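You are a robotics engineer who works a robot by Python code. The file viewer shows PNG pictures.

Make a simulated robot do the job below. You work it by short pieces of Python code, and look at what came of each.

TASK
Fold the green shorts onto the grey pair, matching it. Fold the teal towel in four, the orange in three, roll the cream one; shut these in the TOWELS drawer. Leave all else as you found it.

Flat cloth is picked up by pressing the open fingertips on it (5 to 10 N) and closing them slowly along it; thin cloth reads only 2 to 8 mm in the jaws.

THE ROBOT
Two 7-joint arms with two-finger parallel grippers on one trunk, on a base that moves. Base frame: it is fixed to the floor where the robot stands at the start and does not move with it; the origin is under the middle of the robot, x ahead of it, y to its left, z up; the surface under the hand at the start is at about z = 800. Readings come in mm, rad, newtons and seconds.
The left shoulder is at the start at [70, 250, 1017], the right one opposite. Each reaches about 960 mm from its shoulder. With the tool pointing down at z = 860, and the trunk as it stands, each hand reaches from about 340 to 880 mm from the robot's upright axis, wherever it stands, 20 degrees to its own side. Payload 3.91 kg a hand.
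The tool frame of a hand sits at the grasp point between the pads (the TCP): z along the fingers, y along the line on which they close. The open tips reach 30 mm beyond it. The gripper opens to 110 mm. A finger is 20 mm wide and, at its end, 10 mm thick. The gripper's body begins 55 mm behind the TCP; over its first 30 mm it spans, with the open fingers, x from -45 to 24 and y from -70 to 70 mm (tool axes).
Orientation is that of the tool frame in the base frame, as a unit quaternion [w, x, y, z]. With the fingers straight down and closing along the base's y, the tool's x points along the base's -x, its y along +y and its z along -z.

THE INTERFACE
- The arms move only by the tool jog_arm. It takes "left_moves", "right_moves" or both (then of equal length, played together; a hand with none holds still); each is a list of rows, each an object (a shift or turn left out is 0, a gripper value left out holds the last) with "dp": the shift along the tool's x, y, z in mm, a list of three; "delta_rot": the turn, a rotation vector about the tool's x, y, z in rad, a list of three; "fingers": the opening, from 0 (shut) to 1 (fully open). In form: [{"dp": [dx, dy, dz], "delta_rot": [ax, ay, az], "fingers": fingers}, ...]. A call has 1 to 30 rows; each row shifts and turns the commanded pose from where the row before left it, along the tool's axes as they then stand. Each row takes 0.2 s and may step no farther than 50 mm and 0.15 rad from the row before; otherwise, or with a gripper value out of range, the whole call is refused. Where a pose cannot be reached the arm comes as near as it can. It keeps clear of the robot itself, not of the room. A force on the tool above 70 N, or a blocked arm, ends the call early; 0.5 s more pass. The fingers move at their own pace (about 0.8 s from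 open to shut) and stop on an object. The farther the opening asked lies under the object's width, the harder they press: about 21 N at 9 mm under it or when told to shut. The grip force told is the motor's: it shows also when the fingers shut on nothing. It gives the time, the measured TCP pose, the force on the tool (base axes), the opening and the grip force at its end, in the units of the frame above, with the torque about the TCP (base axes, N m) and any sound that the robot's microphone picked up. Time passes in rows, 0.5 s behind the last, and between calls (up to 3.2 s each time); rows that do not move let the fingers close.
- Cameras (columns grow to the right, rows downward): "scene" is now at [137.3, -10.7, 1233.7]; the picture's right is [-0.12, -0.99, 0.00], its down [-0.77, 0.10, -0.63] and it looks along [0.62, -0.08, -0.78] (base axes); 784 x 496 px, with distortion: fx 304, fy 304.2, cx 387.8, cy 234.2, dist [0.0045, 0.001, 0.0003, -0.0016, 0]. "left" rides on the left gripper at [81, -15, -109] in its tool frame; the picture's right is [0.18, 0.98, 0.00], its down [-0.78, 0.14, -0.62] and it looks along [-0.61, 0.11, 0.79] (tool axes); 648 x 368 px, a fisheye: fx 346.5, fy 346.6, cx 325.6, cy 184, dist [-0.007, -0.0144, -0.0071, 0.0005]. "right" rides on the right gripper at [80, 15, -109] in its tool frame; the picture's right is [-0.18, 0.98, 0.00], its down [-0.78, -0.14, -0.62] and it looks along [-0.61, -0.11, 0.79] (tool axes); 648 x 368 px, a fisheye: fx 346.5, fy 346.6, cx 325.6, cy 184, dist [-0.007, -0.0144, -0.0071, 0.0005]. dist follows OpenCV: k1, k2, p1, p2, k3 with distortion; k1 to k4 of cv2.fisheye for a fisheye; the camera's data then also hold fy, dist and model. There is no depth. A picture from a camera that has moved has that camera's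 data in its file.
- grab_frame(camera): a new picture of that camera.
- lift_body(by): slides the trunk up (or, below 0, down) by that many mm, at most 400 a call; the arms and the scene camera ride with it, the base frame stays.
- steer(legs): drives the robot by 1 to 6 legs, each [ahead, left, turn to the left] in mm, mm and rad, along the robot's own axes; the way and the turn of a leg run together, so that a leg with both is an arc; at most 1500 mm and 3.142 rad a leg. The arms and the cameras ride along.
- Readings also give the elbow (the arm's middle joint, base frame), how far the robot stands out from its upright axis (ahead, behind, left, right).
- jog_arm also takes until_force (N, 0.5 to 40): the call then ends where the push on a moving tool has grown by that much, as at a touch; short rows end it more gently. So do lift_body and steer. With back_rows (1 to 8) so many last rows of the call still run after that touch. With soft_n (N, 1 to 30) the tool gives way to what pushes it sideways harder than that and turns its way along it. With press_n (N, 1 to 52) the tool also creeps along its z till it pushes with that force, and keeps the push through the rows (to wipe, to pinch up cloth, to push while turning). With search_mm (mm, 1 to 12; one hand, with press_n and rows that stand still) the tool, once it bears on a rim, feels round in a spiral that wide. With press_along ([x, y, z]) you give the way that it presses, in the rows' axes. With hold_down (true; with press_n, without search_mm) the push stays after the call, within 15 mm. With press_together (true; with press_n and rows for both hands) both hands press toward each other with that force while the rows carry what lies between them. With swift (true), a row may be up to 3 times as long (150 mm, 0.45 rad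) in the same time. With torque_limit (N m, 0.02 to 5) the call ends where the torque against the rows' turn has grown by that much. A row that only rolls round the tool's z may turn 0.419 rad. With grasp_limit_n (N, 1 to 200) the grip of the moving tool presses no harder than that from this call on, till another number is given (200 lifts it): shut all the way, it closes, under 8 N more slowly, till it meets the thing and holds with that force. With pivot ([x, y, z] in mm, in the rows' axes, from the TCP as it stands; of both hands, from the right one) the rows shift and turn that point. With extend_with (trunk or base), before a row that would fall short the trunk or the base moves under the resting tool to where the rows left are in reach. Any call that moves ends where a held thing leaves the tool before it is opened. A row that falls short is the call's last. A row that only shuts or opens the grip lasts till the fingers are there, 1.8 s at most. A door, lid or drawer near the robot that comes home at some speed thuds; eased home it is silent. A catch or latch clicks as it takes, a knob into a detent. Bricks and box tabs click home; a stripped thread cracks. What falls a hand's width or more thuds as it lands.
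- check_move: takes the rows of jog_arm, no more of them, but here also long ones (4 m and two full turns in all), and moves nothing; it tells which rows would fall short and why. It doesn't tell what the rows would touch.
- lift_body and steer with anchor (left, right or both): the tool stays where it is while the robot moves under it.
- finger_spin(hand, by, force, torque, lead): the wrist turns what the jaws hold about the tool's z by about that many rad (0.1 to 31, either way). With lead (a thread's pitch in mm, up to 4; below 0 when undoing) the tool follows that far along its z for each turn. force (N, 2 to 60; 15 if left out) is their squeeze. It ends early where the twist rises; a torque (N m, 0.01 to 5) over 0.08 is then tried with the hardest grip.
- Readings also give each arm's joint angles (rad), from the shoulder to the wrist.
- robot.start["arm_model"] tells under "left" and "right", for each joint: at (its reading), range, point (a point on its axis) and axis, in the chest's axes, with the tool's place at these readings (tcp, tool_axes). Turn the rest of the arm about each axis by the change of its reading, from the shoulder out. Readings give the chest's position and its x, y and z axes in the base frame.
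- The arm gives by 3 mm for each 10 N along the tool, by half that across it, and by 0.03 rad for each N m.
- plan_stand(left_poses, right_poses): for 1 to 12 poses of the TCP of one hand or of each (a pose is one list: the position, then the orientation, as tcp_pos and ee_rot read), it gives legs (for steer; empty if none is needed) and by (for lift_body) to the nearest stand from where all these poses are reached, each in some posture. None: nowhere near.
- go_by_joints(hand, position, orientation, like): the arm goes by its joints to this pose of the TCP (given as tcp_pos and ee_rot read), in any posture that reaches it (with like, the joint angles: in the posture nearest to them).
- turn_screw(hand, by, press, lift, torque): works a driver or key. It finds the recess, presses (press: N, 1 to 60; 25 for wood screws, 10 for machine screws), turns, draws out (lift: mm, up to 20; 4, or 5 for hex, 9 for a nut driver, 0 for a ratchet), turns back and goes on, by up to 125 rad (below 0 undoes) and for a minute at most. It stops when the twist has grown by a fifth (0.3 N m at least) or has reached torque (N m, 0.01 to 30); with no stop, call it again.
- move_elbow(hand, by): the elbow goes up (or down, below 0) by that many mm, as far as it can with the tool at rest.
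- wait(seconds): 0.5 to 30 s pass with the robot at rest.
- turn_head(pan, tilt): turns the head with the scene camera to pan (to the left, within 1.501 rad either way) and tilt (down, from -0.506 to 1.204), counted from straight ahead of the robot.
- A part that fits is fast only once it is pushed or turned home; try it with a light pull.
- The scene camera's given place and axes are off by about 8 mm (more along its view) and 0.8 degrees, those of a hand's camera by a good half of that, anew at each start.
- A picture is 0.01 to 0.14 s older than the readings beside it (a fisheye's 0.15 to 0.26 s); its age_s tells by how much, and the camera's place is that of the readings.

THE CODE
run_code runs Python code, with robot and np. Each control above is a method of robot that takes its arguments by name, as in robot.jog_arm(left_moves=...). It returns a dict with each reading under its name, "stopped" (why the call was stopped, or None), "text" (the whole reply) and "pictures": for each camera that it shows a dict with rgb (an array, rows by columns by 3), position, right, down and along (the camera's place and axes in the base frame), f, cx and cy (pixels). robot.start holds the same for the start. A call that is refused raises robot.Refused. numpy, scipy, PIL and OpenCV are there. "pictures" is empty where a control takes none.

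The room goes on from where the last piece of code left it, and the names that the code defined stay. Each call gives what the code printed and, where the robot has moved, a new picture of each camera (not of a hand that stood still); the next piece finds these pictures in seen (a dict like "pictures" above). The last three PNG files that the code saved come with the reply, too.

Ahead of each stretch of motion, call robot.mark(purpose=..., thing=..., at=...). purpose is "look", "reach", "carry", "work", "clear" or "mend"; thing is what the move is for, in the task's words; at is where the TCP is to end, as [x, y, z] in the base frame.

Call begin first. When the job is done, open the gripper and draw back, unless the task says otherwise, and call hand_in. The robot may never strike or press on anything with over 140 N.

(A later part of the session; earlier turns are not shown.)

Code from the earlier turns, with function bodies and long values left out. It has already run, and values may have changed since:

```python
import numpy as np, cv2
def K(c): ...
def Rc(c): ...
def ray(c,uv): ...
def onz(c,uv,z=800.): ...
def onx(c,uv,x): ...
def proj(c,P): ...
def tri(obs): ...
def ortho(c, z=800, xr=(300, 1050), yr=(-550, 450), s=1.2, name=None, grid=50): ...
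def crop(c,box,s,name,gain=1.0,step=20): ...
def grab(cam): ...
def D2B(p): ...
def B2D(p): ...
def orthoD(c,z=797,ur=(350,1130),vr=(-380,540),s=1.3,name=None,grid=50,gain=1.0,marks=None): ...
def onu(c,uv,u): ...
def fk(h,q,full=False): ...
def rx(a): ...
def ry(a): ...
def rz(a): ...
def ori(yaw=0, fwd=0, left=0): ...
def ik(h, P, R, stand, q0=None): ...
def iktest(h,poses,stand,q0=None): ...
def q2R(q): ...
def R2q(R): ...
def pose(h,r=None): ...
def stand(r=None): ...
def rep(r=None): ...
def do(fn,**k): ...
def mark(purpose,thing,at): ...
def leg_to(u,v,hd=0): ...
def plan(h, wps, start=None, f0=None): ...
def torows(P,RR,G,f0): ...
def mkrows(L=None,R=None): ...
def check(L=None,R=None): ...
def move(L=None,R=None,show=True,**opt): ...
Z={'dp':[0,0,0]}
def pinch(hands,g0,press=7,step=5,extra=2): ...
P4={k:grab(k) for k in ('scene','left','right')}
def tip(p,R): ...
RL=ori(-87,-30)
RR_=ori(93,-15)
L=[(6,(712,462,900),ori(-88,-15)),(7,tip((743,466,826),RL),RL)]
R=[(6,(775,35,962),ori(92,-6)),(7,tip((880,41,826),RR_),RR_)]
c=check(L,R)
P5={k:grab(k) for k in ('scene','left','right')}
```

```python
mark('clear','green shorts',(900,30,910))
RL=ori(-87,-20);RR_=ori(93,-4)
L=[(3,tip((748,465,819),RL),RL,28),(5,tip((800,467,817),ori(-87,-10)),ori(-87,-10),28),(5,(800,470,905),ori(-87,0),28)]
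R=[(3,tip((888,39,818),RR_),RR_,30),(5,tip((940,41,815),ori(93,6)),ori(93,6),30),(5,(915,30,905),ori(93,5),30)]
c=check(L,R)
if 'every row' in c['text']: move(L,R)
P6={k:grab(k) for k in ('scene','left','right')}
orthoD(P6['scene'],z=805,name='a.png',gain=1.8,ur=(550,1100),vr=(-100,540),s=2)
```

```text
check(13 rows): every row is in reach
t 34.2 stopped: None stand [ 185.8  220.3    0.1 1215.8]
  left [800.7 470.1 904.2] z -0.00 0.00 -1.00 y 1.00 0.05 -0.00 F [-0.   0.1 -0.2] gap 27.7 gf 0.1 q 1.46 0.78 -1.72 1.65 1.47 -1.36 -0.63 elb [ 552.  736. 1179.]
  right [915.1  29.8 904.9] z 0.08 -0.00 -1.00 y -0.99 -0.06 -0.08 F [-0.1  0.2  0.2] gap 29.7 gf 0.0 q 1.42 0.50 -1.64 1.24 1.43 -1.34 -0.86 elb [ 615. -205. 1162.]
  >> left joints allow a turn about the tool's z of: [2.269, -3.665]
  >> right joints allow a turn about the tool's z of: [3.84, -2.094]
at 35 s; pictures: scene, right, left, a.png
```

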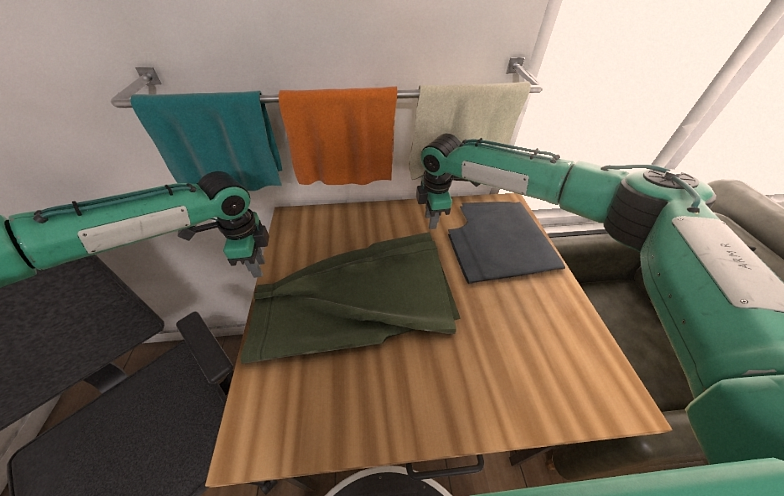

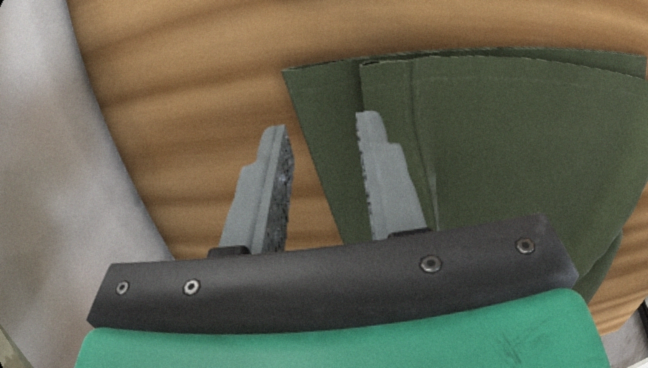

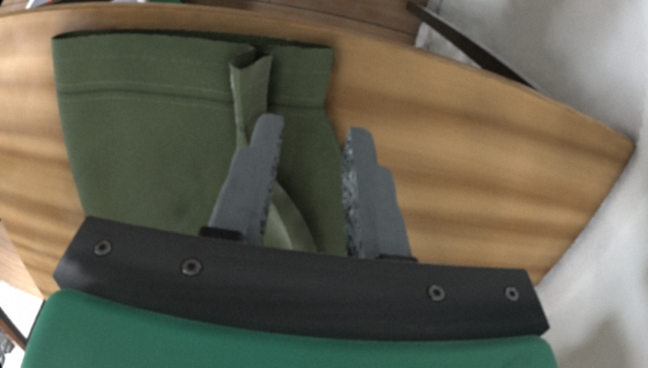

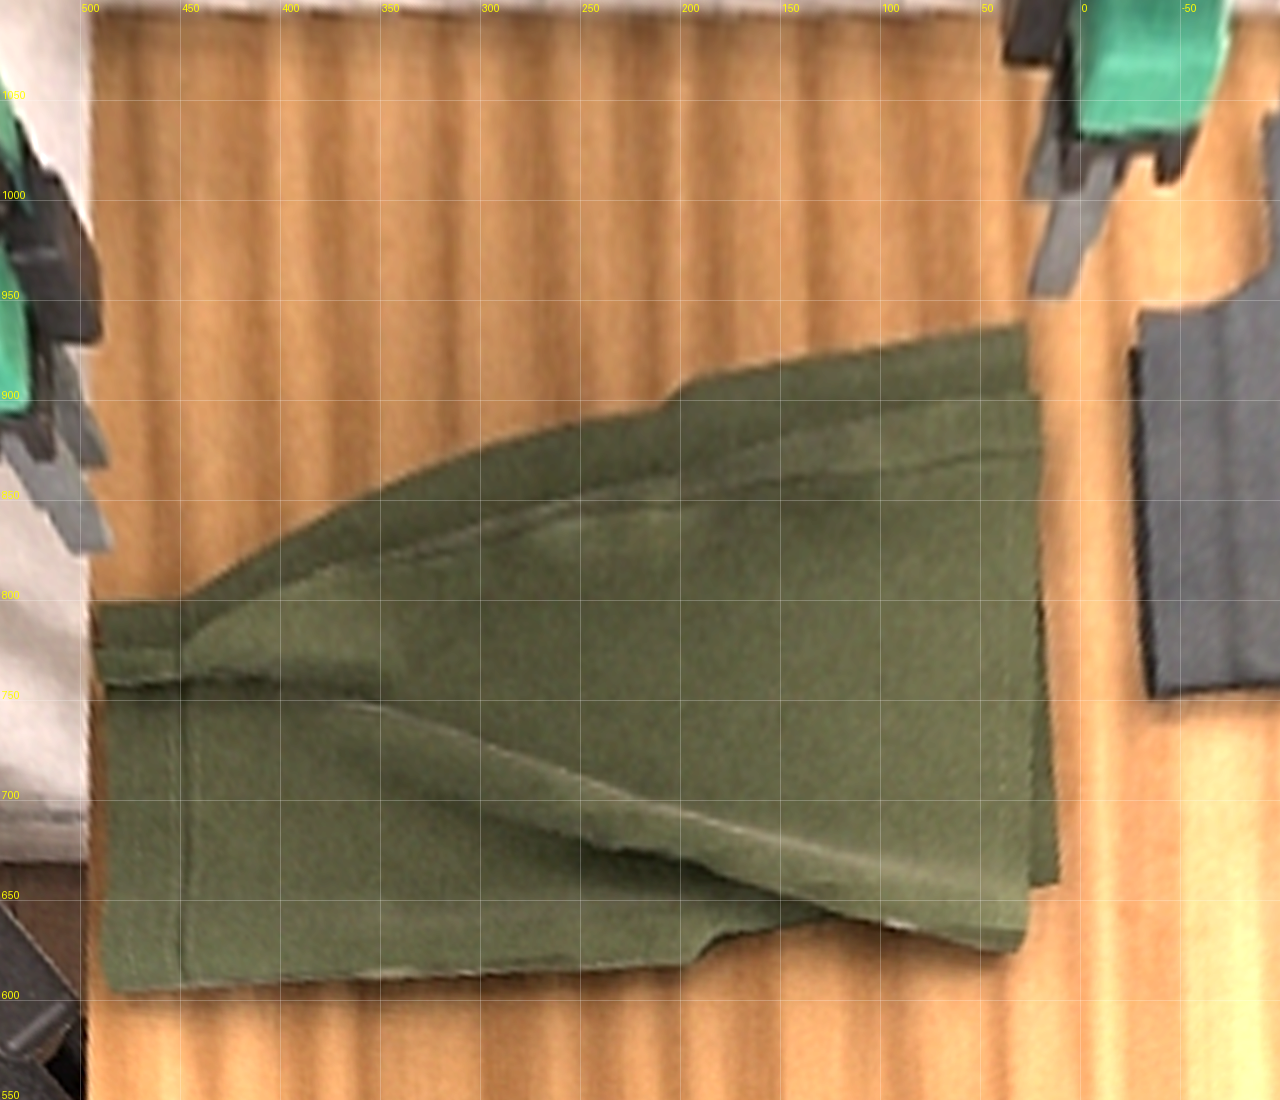

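```python
crop(P6['left'],(150,10,400,260),4,'a.png',gain=2.2)
crop(P6['right'],(260,20,648,260),3.5,'b.png',gain=2.0)
for z in (808,818): print(z,B2D(onz(P6['left'],[(230,62),(271,55),(333,47),(52,38),(250,48)],z)))
print(B2D(onz(P6['right'],[(282,70),(360,62),(413,58),(645,56)],806)))
```

```text
808 [[738.6 474.3 808. ]
 [763.4 483.4 808. ]
 [798.9 496.4 808. ]
 [591.6 480.2 808. ]
 [749.9 485.6 808. ]]
818 [[740.8 478.  818. ]
 [764.4 486.6 818. ]
 [798.1 499.  818. ]
 [600.9 483.6 818. ]
 [751.5 488.7 818. ]]
[[951.   17.3 806. ]
 [901.6  16.8 806. ]
 [868.7  15.9 806. ]
 [673.3   0.5 806. ]]
at 35 s; pictures: a.png, b.png
```

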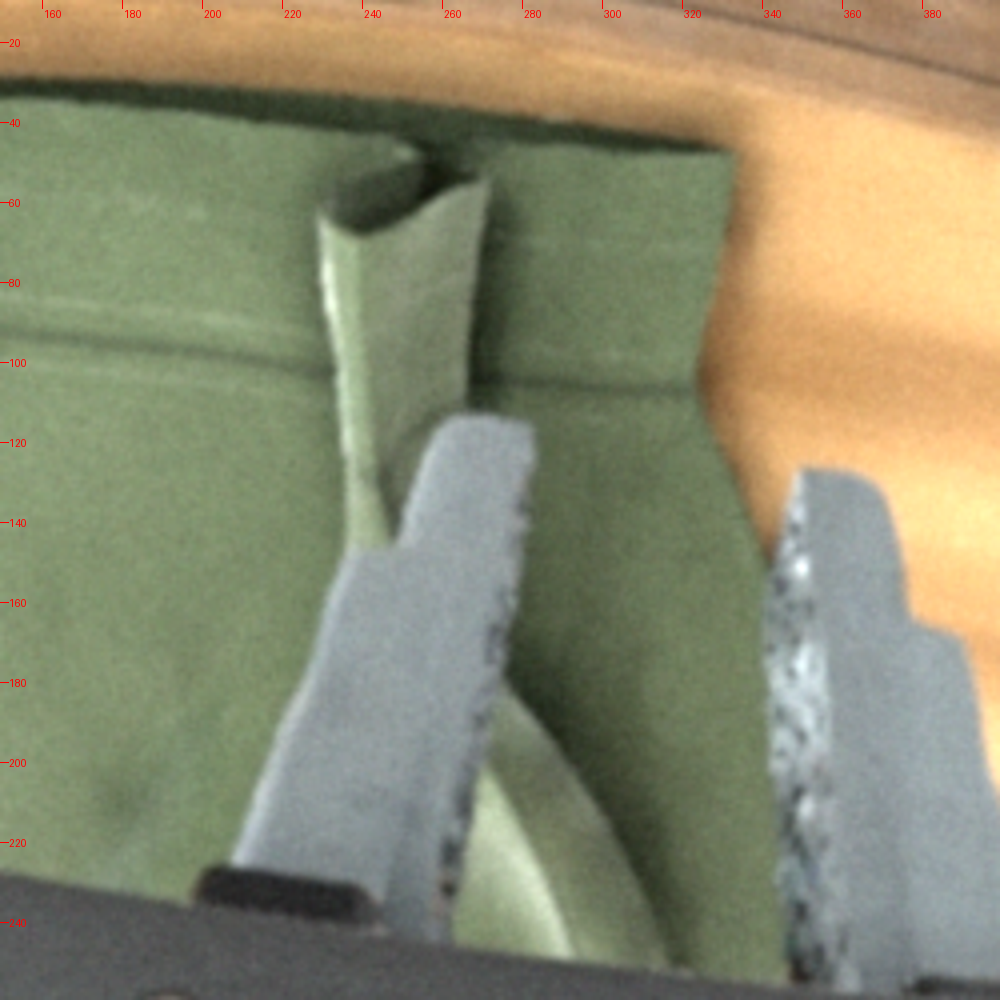

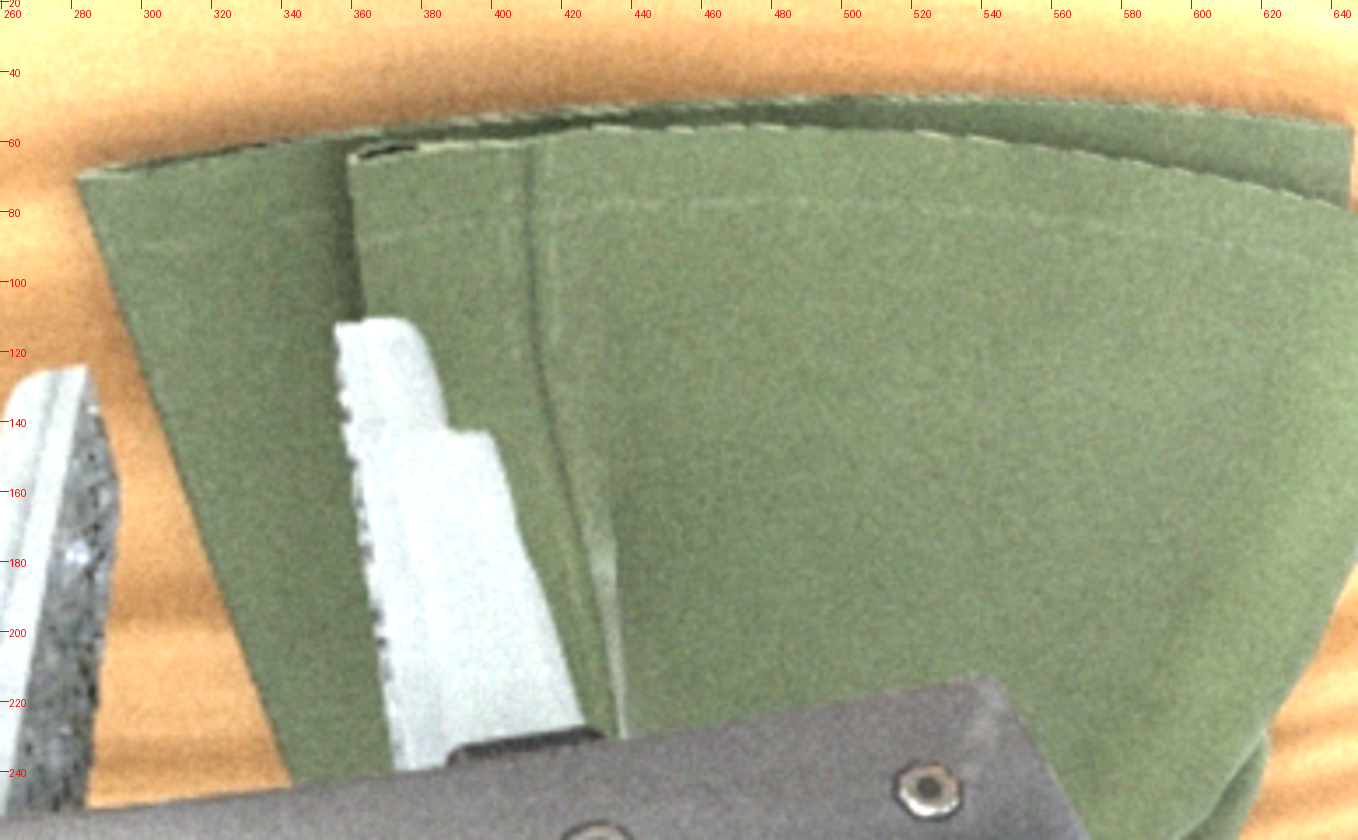

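```python
mark('mend','green shorts',(812,472,840))
Ro=ori(-87)
L=[(5,(722,468,868),Ro,0),(3,(720,468,840),Ro,0),(9,(812,472,839),Ro,0),(4,(822,455,890),Ro,0)]
R=[(8,(868,55,862),ori(95),30)]
c=check(L,R)
if 'every row' in c['text']: move(L,R)
P7={k:grab(k) for k in ('scene','left','right')}
orthoD(P7['scene'],z=805,name='a.png',gain=1.8,ur=(550,1100),vr=(-100,540),s=2)
```

```text
check(21 rows): every row is in reach
t 39.3 stopped: None stand [ 185.8  220.3    0.1 1215.2]
  left [822.1 455.  890.1] z 0.00 0.00 -1.00 y 1.00 0.05 0.00 F [0.2 0.3 0. ] gap 0.0 gf 15.3 q 1.45 0.71 -1.73 1.56 1.47 -1.33 -0.65 elb [ 569.  715. 1174.]
  right [867.4  54.4 862.6] z 0.01 0.00 -1.00 y -1.00 -0.08 -0.01 F [-0.   0.1  0.3] gap 29.7 gf 0.1 q 1.37 0.50 -1.67 1.33 1.44 -1.33 -0.80 elb [ 611. -206. 1142.]
  >> left joints allow a turn about the tool's z of: [2.269, -3.665]
  >> right joints allow a turn about the tool's z of: [3.84, -2.094]
at 39 s; pictures: scene, right, left, a.png
```

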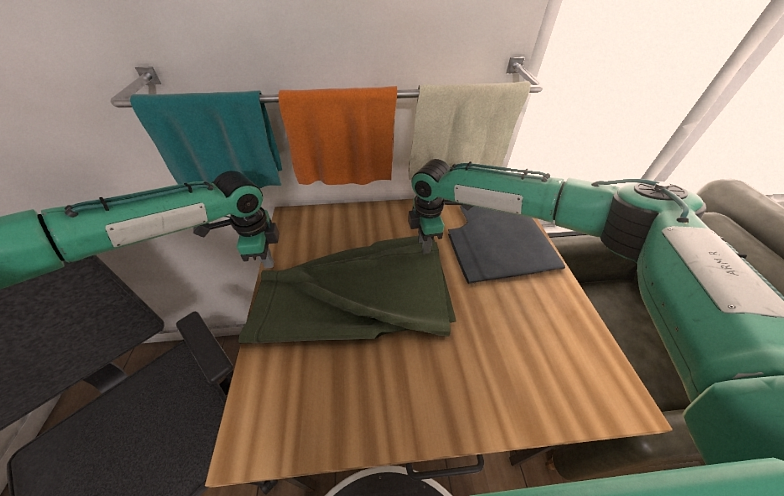

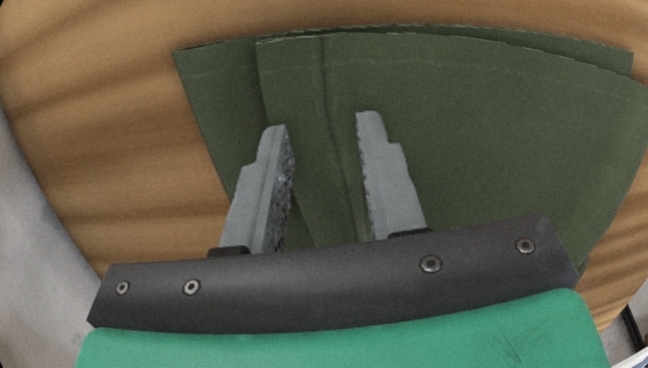

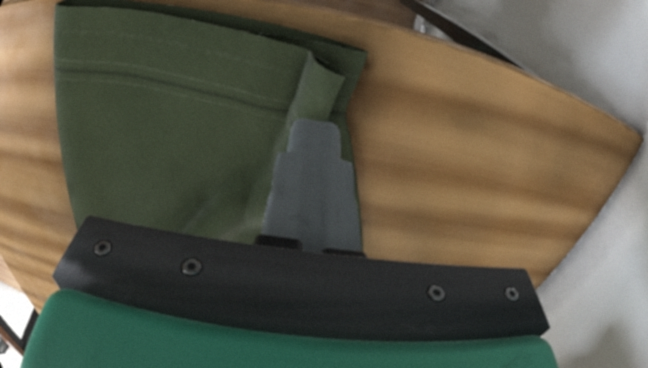

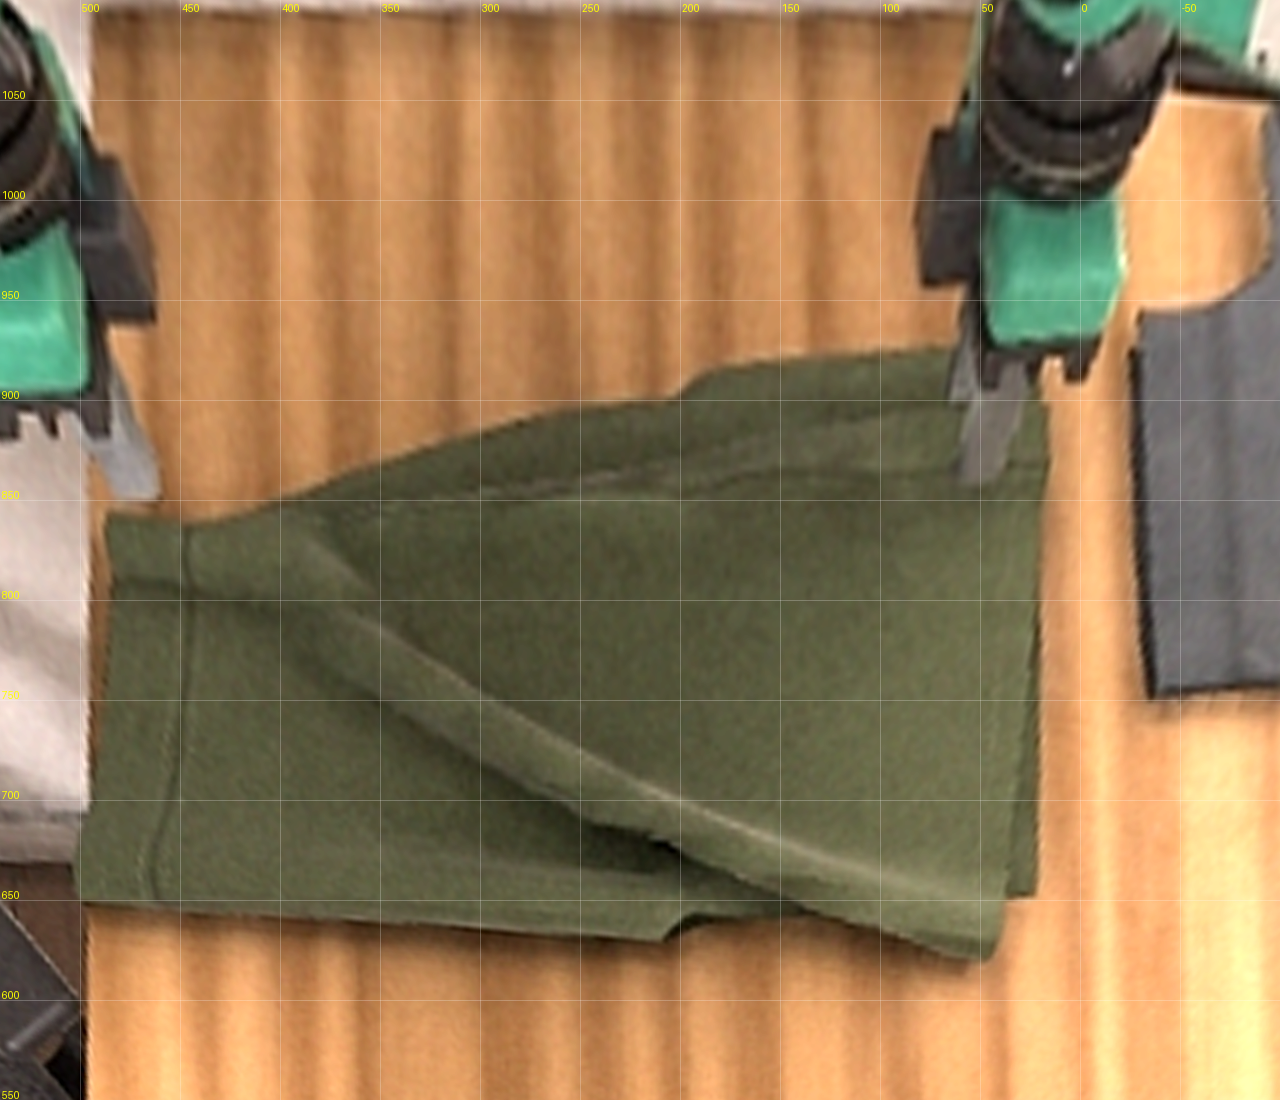

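```python
print(B2D(onz(P7['right'],[(173,52),(257,42),(325,36),(340,140),(632,52)],807)))
mark('mend','green shorts',(862,50,836))
move(R=[(4,(862,50,843),ori(90),30)],show=False)
r=do('jog_arm',right_moves=[Z]*4,press_n=4);rep()
pinch(('right',),30,press=4)
P8={k:grab(k) for k in ('scene','right')}
crop(P8['right'],(150,0,500,260),3.5,'b.png',gain=2.0)
```

```text
[[943.    8.9 807. ]
 [898.   11.8 807. ]
 [865.1  12.7 807. ]
 [862.4  71.5 807. ]
 [667.2  11.7 807. ]]
t 41.7 stopped: None stand [ 185.8  220.3    0.1 1215.2]
  left [822.2 455.2 889.7] z -0.00 0.00 -1.00 y 1.00 0.05 -0.00 F [ 0.1  0.1 -0.1] gap 0.0 gf 15.2 q 1.45 0.71 -1.73 1.56 1.47 -1.33 -0.65 elb [ 569.  715. 1173.]
  right [862.6  49.8 836.8] z -0.01 -0.01 -1.00 y -1.00 0.00 0.01 F [0.3 0.1 0.7] gap 29.7 gf 0.4 q 1.33 0.50 -1.68 1.31 1.42 -1.31 -0.72 elb [ 608. -205. 1129.]
  >> right joints allow a turn about the tool's z of: [3.84, -2.269]
t 49.1 stopped: None stand [ 185.8  220.3    0.1 1215.3]
  left [822.  455.2 889.8] z 0.00 0.00 -1.00 y 1.00 0.05 0.00 F [-0.   0.1  0. ] gap 0.0 gf 14.8 q 1.45 0.71 -1.73 1.56 1.47 -1.33 -0.65 elb [ 569.  715. 1173.]
  right [862.5  50.5 833.6] z -0.00 -0.01 -1.00 y -1.00 0.00 0.00 F [ 0.2 -0.3  4.2] gap 0.0 gf 2.0 q 1.33 0.49 -1.67 1.31 1.41 -1.31 -0.72 elb [ 609. -203. 1126.]
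  >> right joints allow a turn about the tool's z of: [3.84, -2.269]
at 49 s; pictures: scene, right, b.png
```

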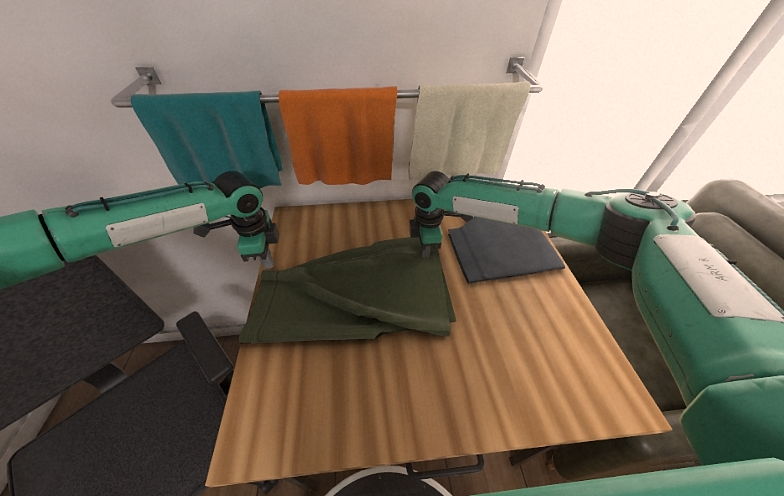

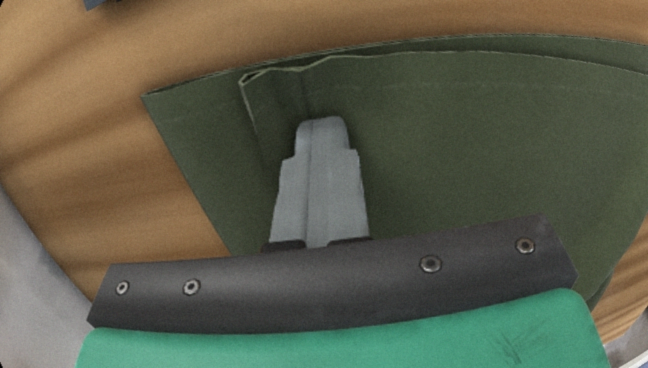

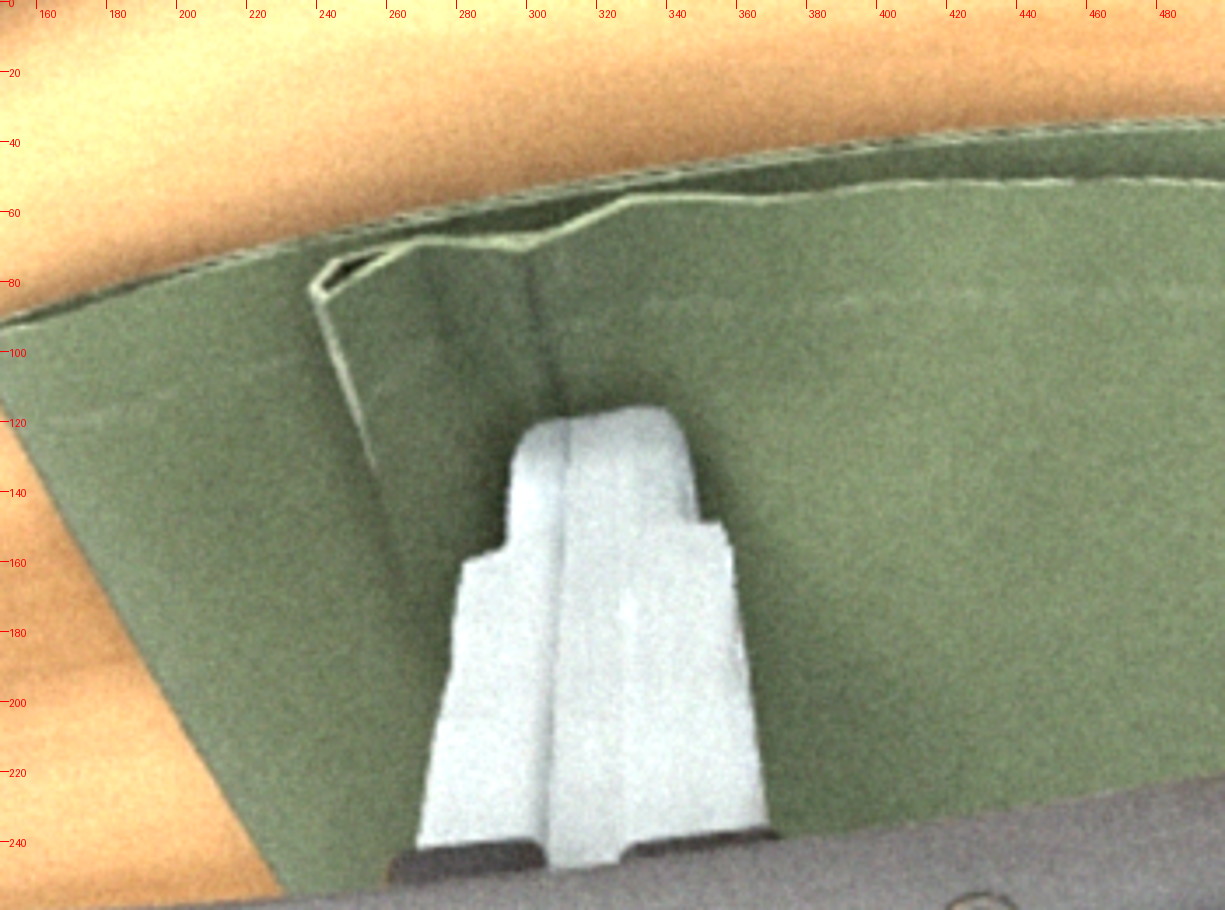

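```python
mark('mend','green shorts',(861,50,833))
move(R=[(2,(862,50,848),ori(90),0),(3,(861,50,850),ori(90),50),(3,(861,50,837),ori(90),50)],show=False)
r=do('jog_arm',right_moves=[Z]*5,press_n=7);rep()
pinch(('right',),50,press=7,extra=1)
P8={k:grab(k) for k in ('scene','right')}
crop(P8['right'],(150,0,500,260),3.5,'b.png',gain=2.0)
```

```text
t 53.0 stopped: None stand [ 185.8  220.3    0.1 1215.2]
  left [821.9 455.3 889.7] z 0.00 0.00 -1.00 y 1.00 0.05 0.00 F [0.2 0.1 0.1] gap 0.0 gf 15.8 q 1.45 0.71 -1.73 1.56 1.47 -1.33 -0.65 elb [ 569.  715. 1173.]
  right [861.   49.7 833.4] z 0.00 0.00 -1.00 y -1.00 -0.01 -0.00 F [-0.3 -0.3  6.6] gap 50.1 gf 0.0 q 1.32 0.50 -1.66 1.32 1.40 -1.31 -0.73 elb [ 607. -206. 1124.]
  >> right joints allow a turn about the tool's z of: [3.84, -2.269]
t 57.2 stopped: None stand [ 185.8  220.3    0.1 1215.2]
  left [821.9 455.2 889.9] z 0.00 0.00 -1.00 y 1.00 0.05 0.00 F [0.2 0.1 0.2] gap 0.0 gf 14.8 q 1.45 0.71 -1.73 1.56 1.47 -1.33 -0.65 elb [ 570.  714. 1173.]
  right [860.7  50.4 833.4] z 0.00 0.01 -1.00 y -1.00 -0.01 -0.00 F [-0.6 -0.1  6.9] gap 11.2 gf 19.9 q 1.32 0.50 -1.66 1.32 1.41 -1.31 -0.73 elb [ 607. -206. 1123.]
  >> right joints allow a turn about the tool's z of: [3.84, -2.269]
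at 57 s; pictures: scene, right, b.png
```

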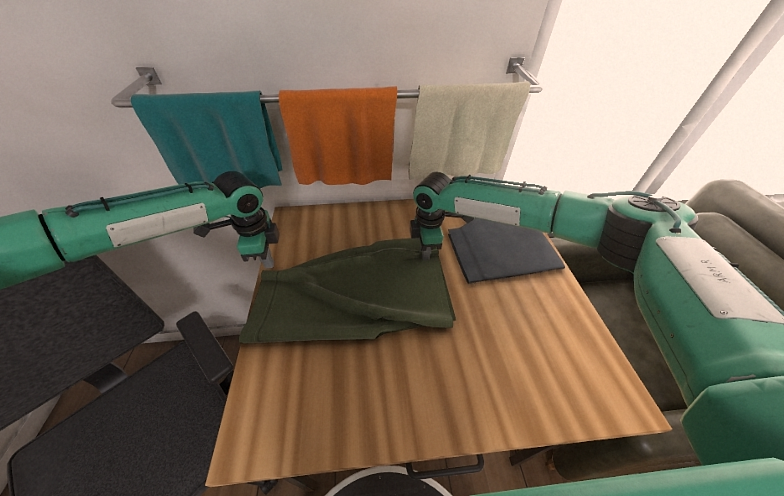

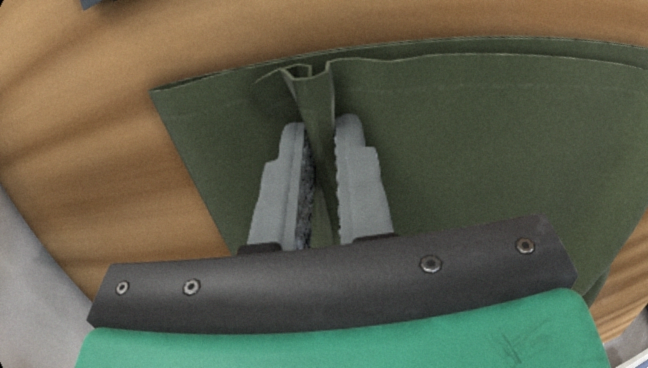

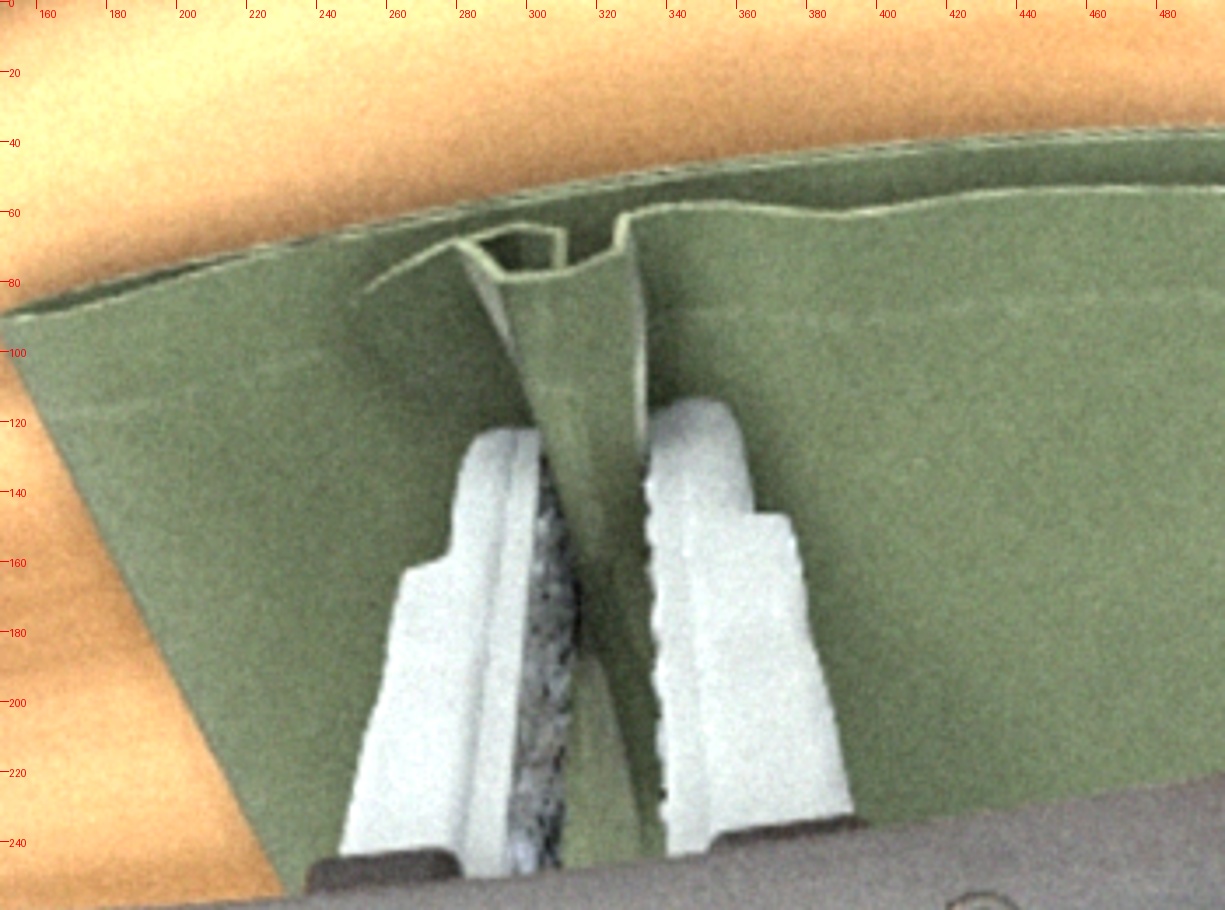

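```python
mark('mend','green shorts',(925,48,848))
Rr=ori(90,-12)
R=[(3,(866,50,852)),(8,tip((921,47,820),Rr),Rr)]
move(R=R)
P9={k:grab(k) for k in ('scene','right')}
orthoD(P9['scene'],z=805,name='a.png',gain=1.8,ur=(550,1100),vr=(-100,540),s=2)
```

```text
t 59.8 stopped: None stand [ 185.8  220.3    0.1 1215.2]
  left [822.3 455.6 889.5] z -0.00 0.00 -1.00 y 1.00 0.05 -0.00 F [0.2 0.4 0. ] gap 0.0 gf 14.8 q 1.45 0.71 -1.73 1.56 1.47 -1.33 -0.65 elb [ 569.  715. 1174.]
  right [927.2  47.5 846. ] z -0.21 -0.00 -0.98 y -0.98 0.00 0.21 F [-0.6  1.1 -0.1] gap 10.9 gf 19.2 q 1.33 0.25 -1.60 0.75 1.57 -1.52 -1.07 elb [ 638. -113. 1122.]
  >> right joints allow a turn about the tool's z of: [4.014, -1.92]
at 60 s; pictures: scene, right, a.png
```

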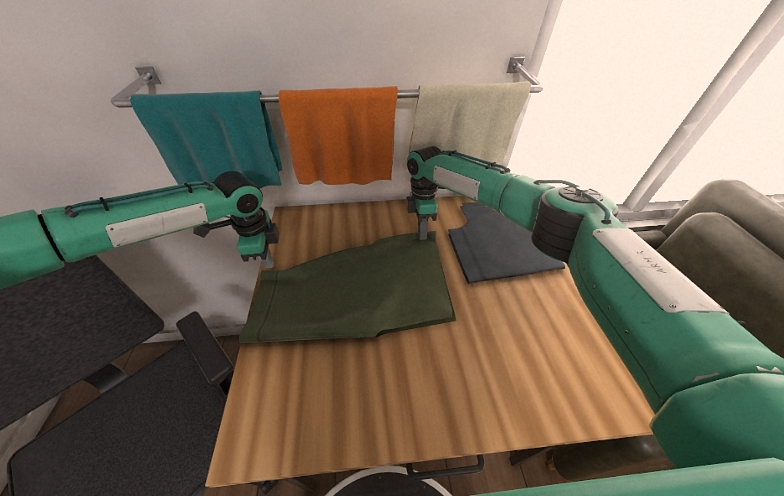

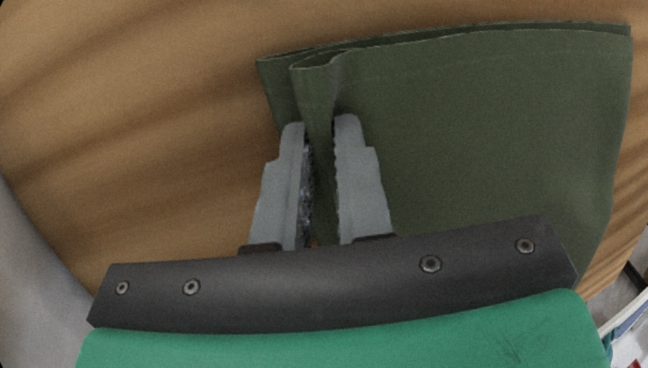

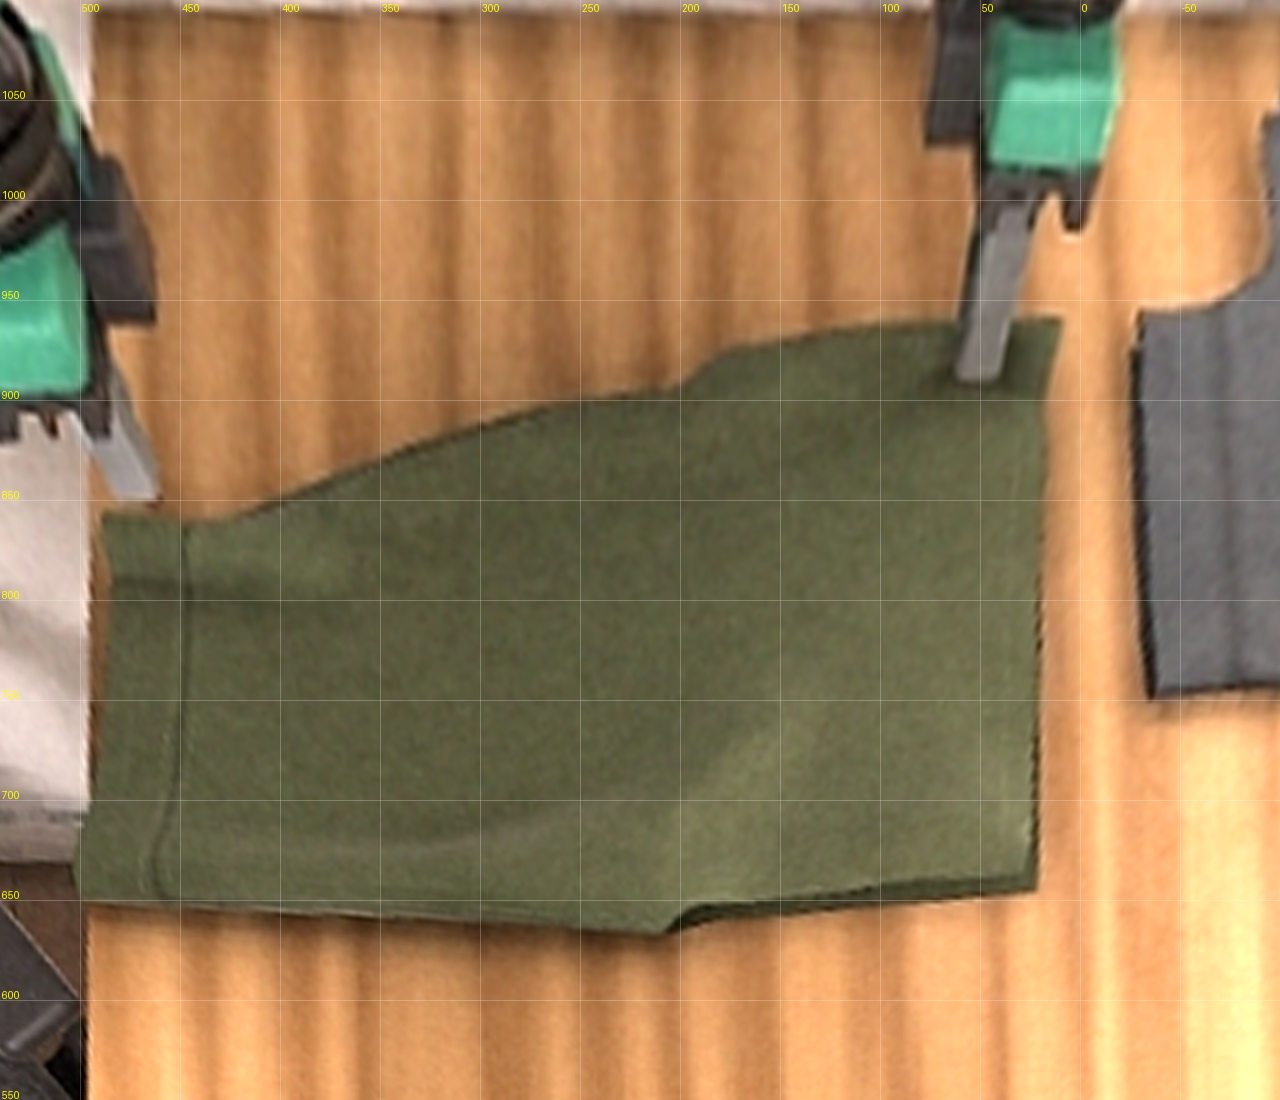

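```python
mark('clear','green shorts',(935,60,890))
Rr=ori(90,-6)
R=[(3,tip((930,47,819),Rr),Rr,34),(3,tip((950,47,826),ori(90)),ori(90),36),(3,(945,52,890),ori(84),40),(14,(866,216,885),ori(-3),100)]
L=[(6,(800,425,915),ori(-80),10),(17,(662,227,885),ori(-3),100)]
c=check(L,R)
if 'every row' in c['text']:
    mark('reach','green shorts',(866,216,885))
    move(L,R)
P10={k:grab(k) for k in ('scene','left','right')}
orthoD(P10['scene'],z=805,name='a.png',gain=1.8,ur=(550,1100),vr=(-100,540),s=2)
orthoD(P10['right'],z=806,ur=(740,1000),vr=(0,420),s=2.5,name='b.png',grid=20,gain=1.6)
orthoD(P10['left'],z=806,ur=(540,800),vr=(0,520),s=2.2,name='c.png',grid=20,gain=1.6)
```

```text
check(23 rows): every row is in reach
t 65.5 stopped: None stand [ 185.8  220.3    0.1 1215. ]
  left [662.9 226.  885.3] z -0.00 -0.00 -1.00 y 0.05 1.00 -0.00 F [-0.1  0.2  0.2] gap 99.7 gf 0.1 q 1.35 0.36 -1.69 1.88 1.31 -1.45 1.49 elb [ 627.  592. 1128.]
  right [866.5 215.6 885.2] z -0.00 -0.00 -1.00 y 0.05 1.00 -0.00 F [0.2 0.1 0.3] gap 100.0 gf 0.0 q 1.36 0.17 -1.59 1.15 1.40 -1.44 1.05 elb [ 646.  -81. 1132.]
  >> left joints allow a turn about the tool's z of: [4.538, -1.571]
  >> right joints allow a turn about the tool's z of: [1.92, -4.014]
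at 65 s; pictures: scene, right, left, a.png, b.png, c.png
```

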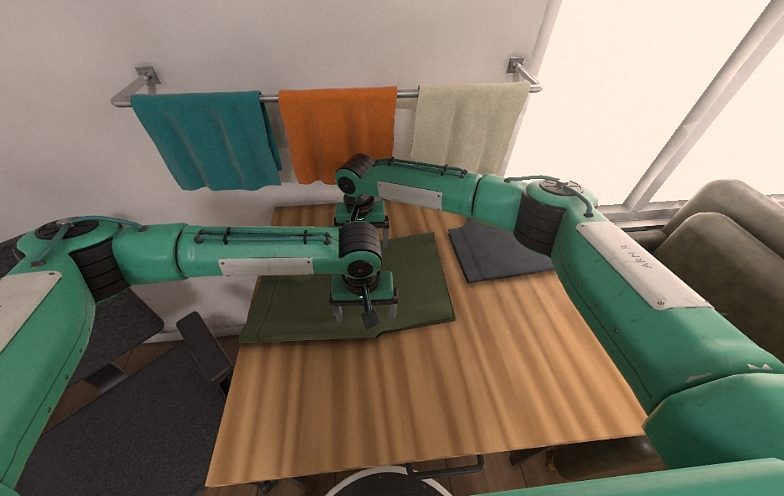

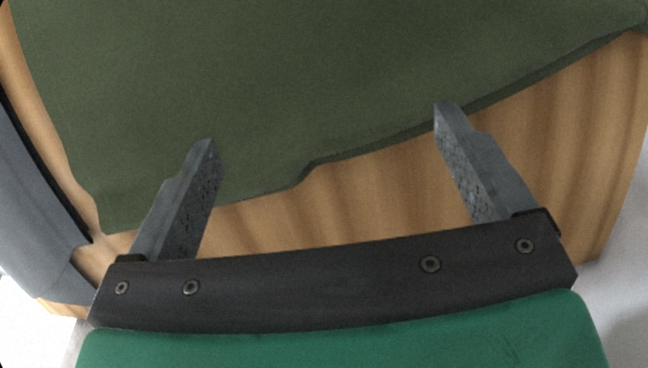

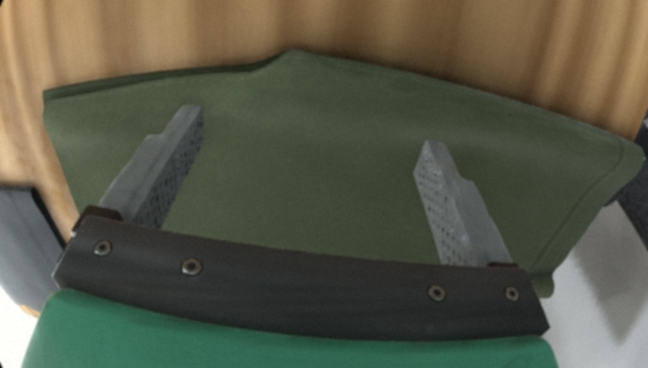

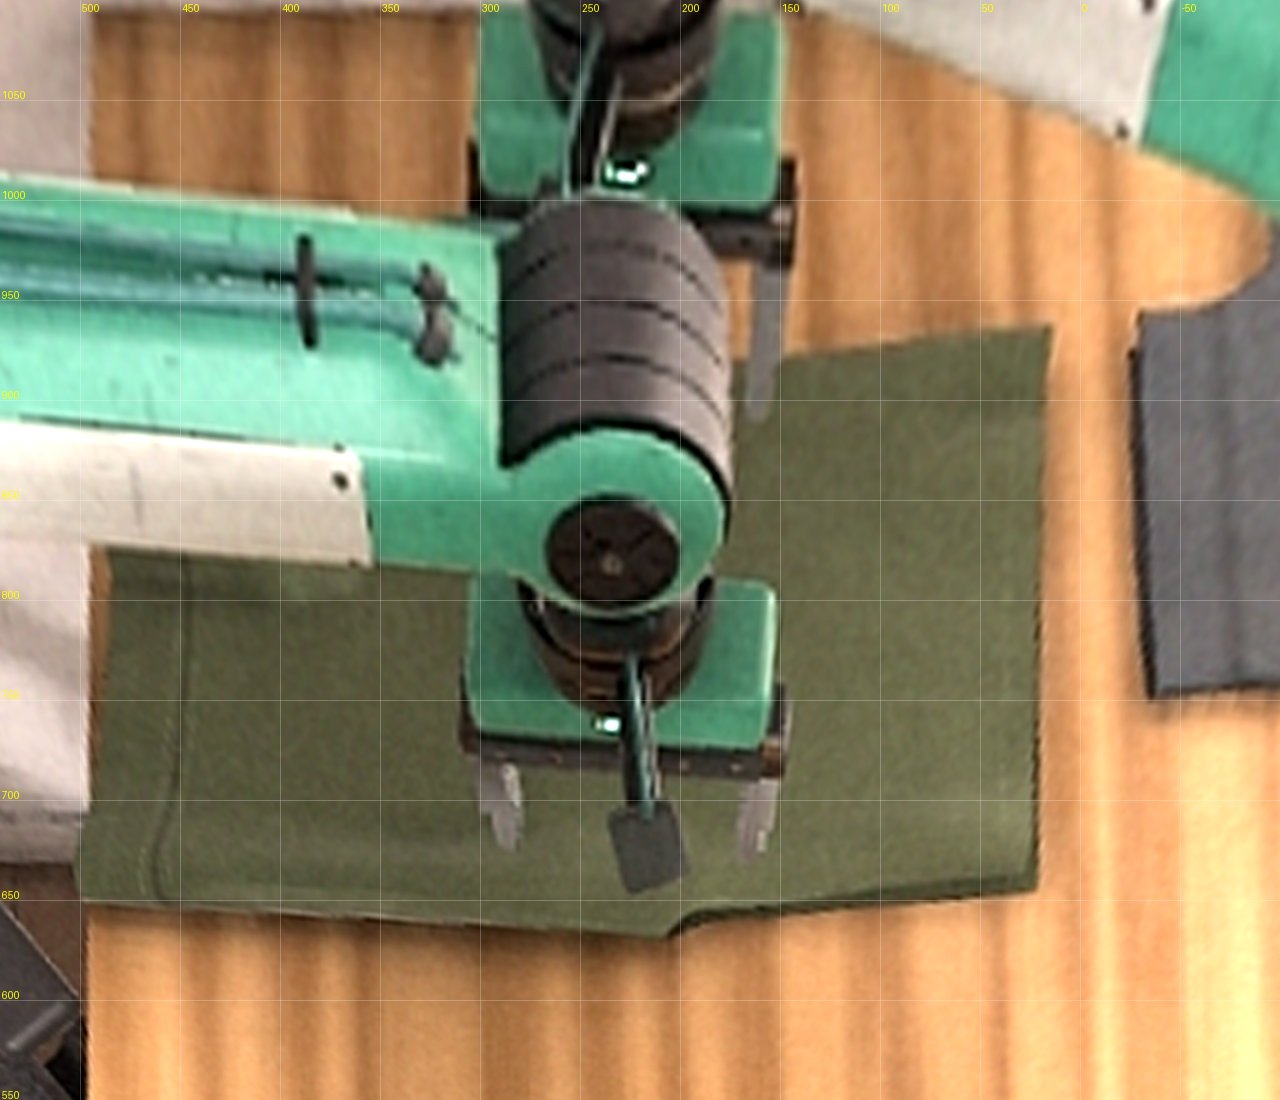

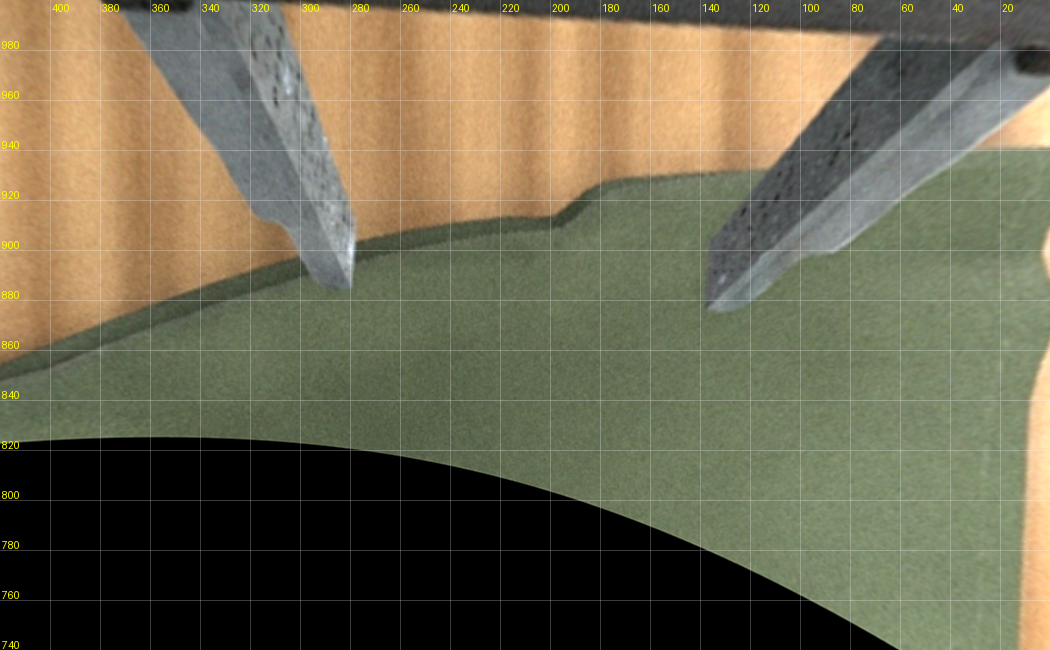

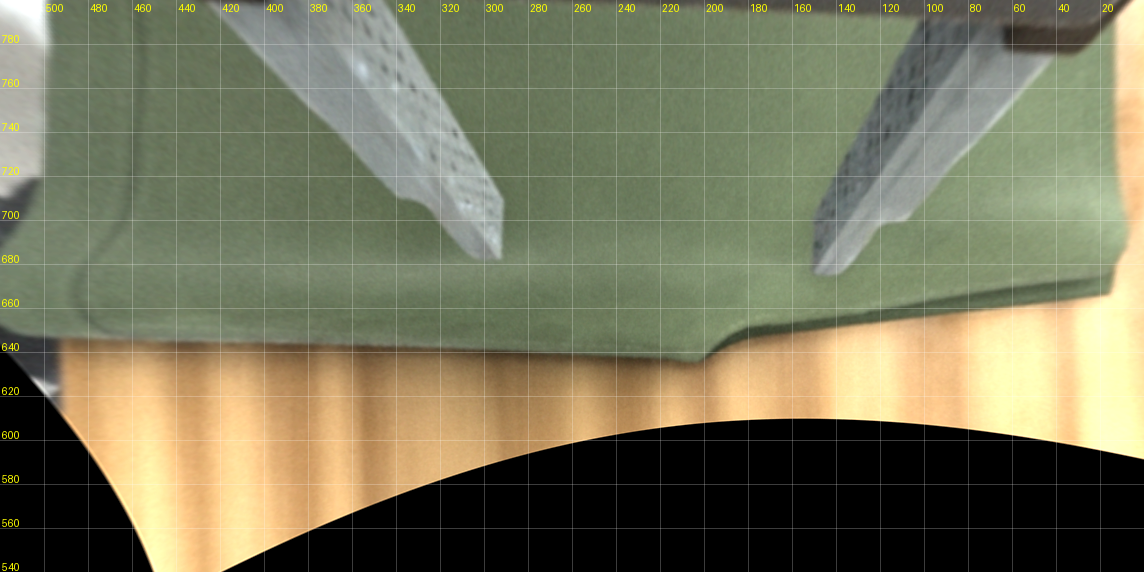

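```python
mark('reach','green shorts',(882,216,833))
move([(5,(665,227,840),ori(-3))],[(5,(882,216,838),ori(-3))],show=False)
r=do('jog_arm',left_moves=[Z]*6,right_moves=[Z]*6,press_n=10);rep()
pinch(('left','right'),100,press=10,extra=1)
P11={k:grab(k) for k in ('scene','left','right')}
crop(P11['left'],(100,0,560,260),3,'a.png',gain=1.8)
crop(P11['right'],(100,0,560,260),3,'b.png',gain=1.8)
```

```text
t 68.4 stopped: None stand [ 185.8  220.3    0.1 1215.6]
  left [664.  227.  834.5] z -0.00 0.01 -1.00 y 0.05 1.00 0.01 F [0.2 0.8 9.1] gap 99.7 gf 0.1 q 1.27 0.35 -1.73 1.81 1.23 -1.40 1.46 elb [ 622.  587. 1099.]
  right [882.2 215.8 833.1] z 0.01 0.00 -1.00 y 0.05 1.00 0.00 F [-1.1 -1.  10.5] gap 100.0 gf 0.0 q 1.30 0.12 -1.62 1.00 1.38 -1.35 0.97 elb [ 642.  -59. 1107.]
  >> left joints allow a turn about the tool's z of: [4.538, -1.92]
  >> right joints allow a turn about the tool's z of: [2.094, -3.84]
t 76.8 stopped: None stand [ 185.8  220.3    0.1 1215.5]
  left [664.8 225.8 836.2] z 0.00 -0.00 -1.00 y 0.06 1.00 -0.00 F [ 1.9 -1.3 10.5] gap 9.5 gf 21.2 q 1.27 0.35 -1.72 1.81 1.22 -1.40 1.46 elb [ 620.  588. 1098.]
  right [882.4 216.3 833.3] z 0.01 -0.00 -1.00 y 0.05 1.00 -0.00 F [-1.5 -0.2  9.7] gap 11.5 gf 21.1 q 1.30 0.12 -1.62 1.00 1.37 -1.35 0.97 elb [ 642.  -58. 1106.]
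  >> left joints allow a turn about the tool's z of: [4.538, -1.92]
  >> right joints allow a turn about the tool's z of: [2.094, -3.84]
at 77 s; pictures: scene, right, left, a.png, b.png
```

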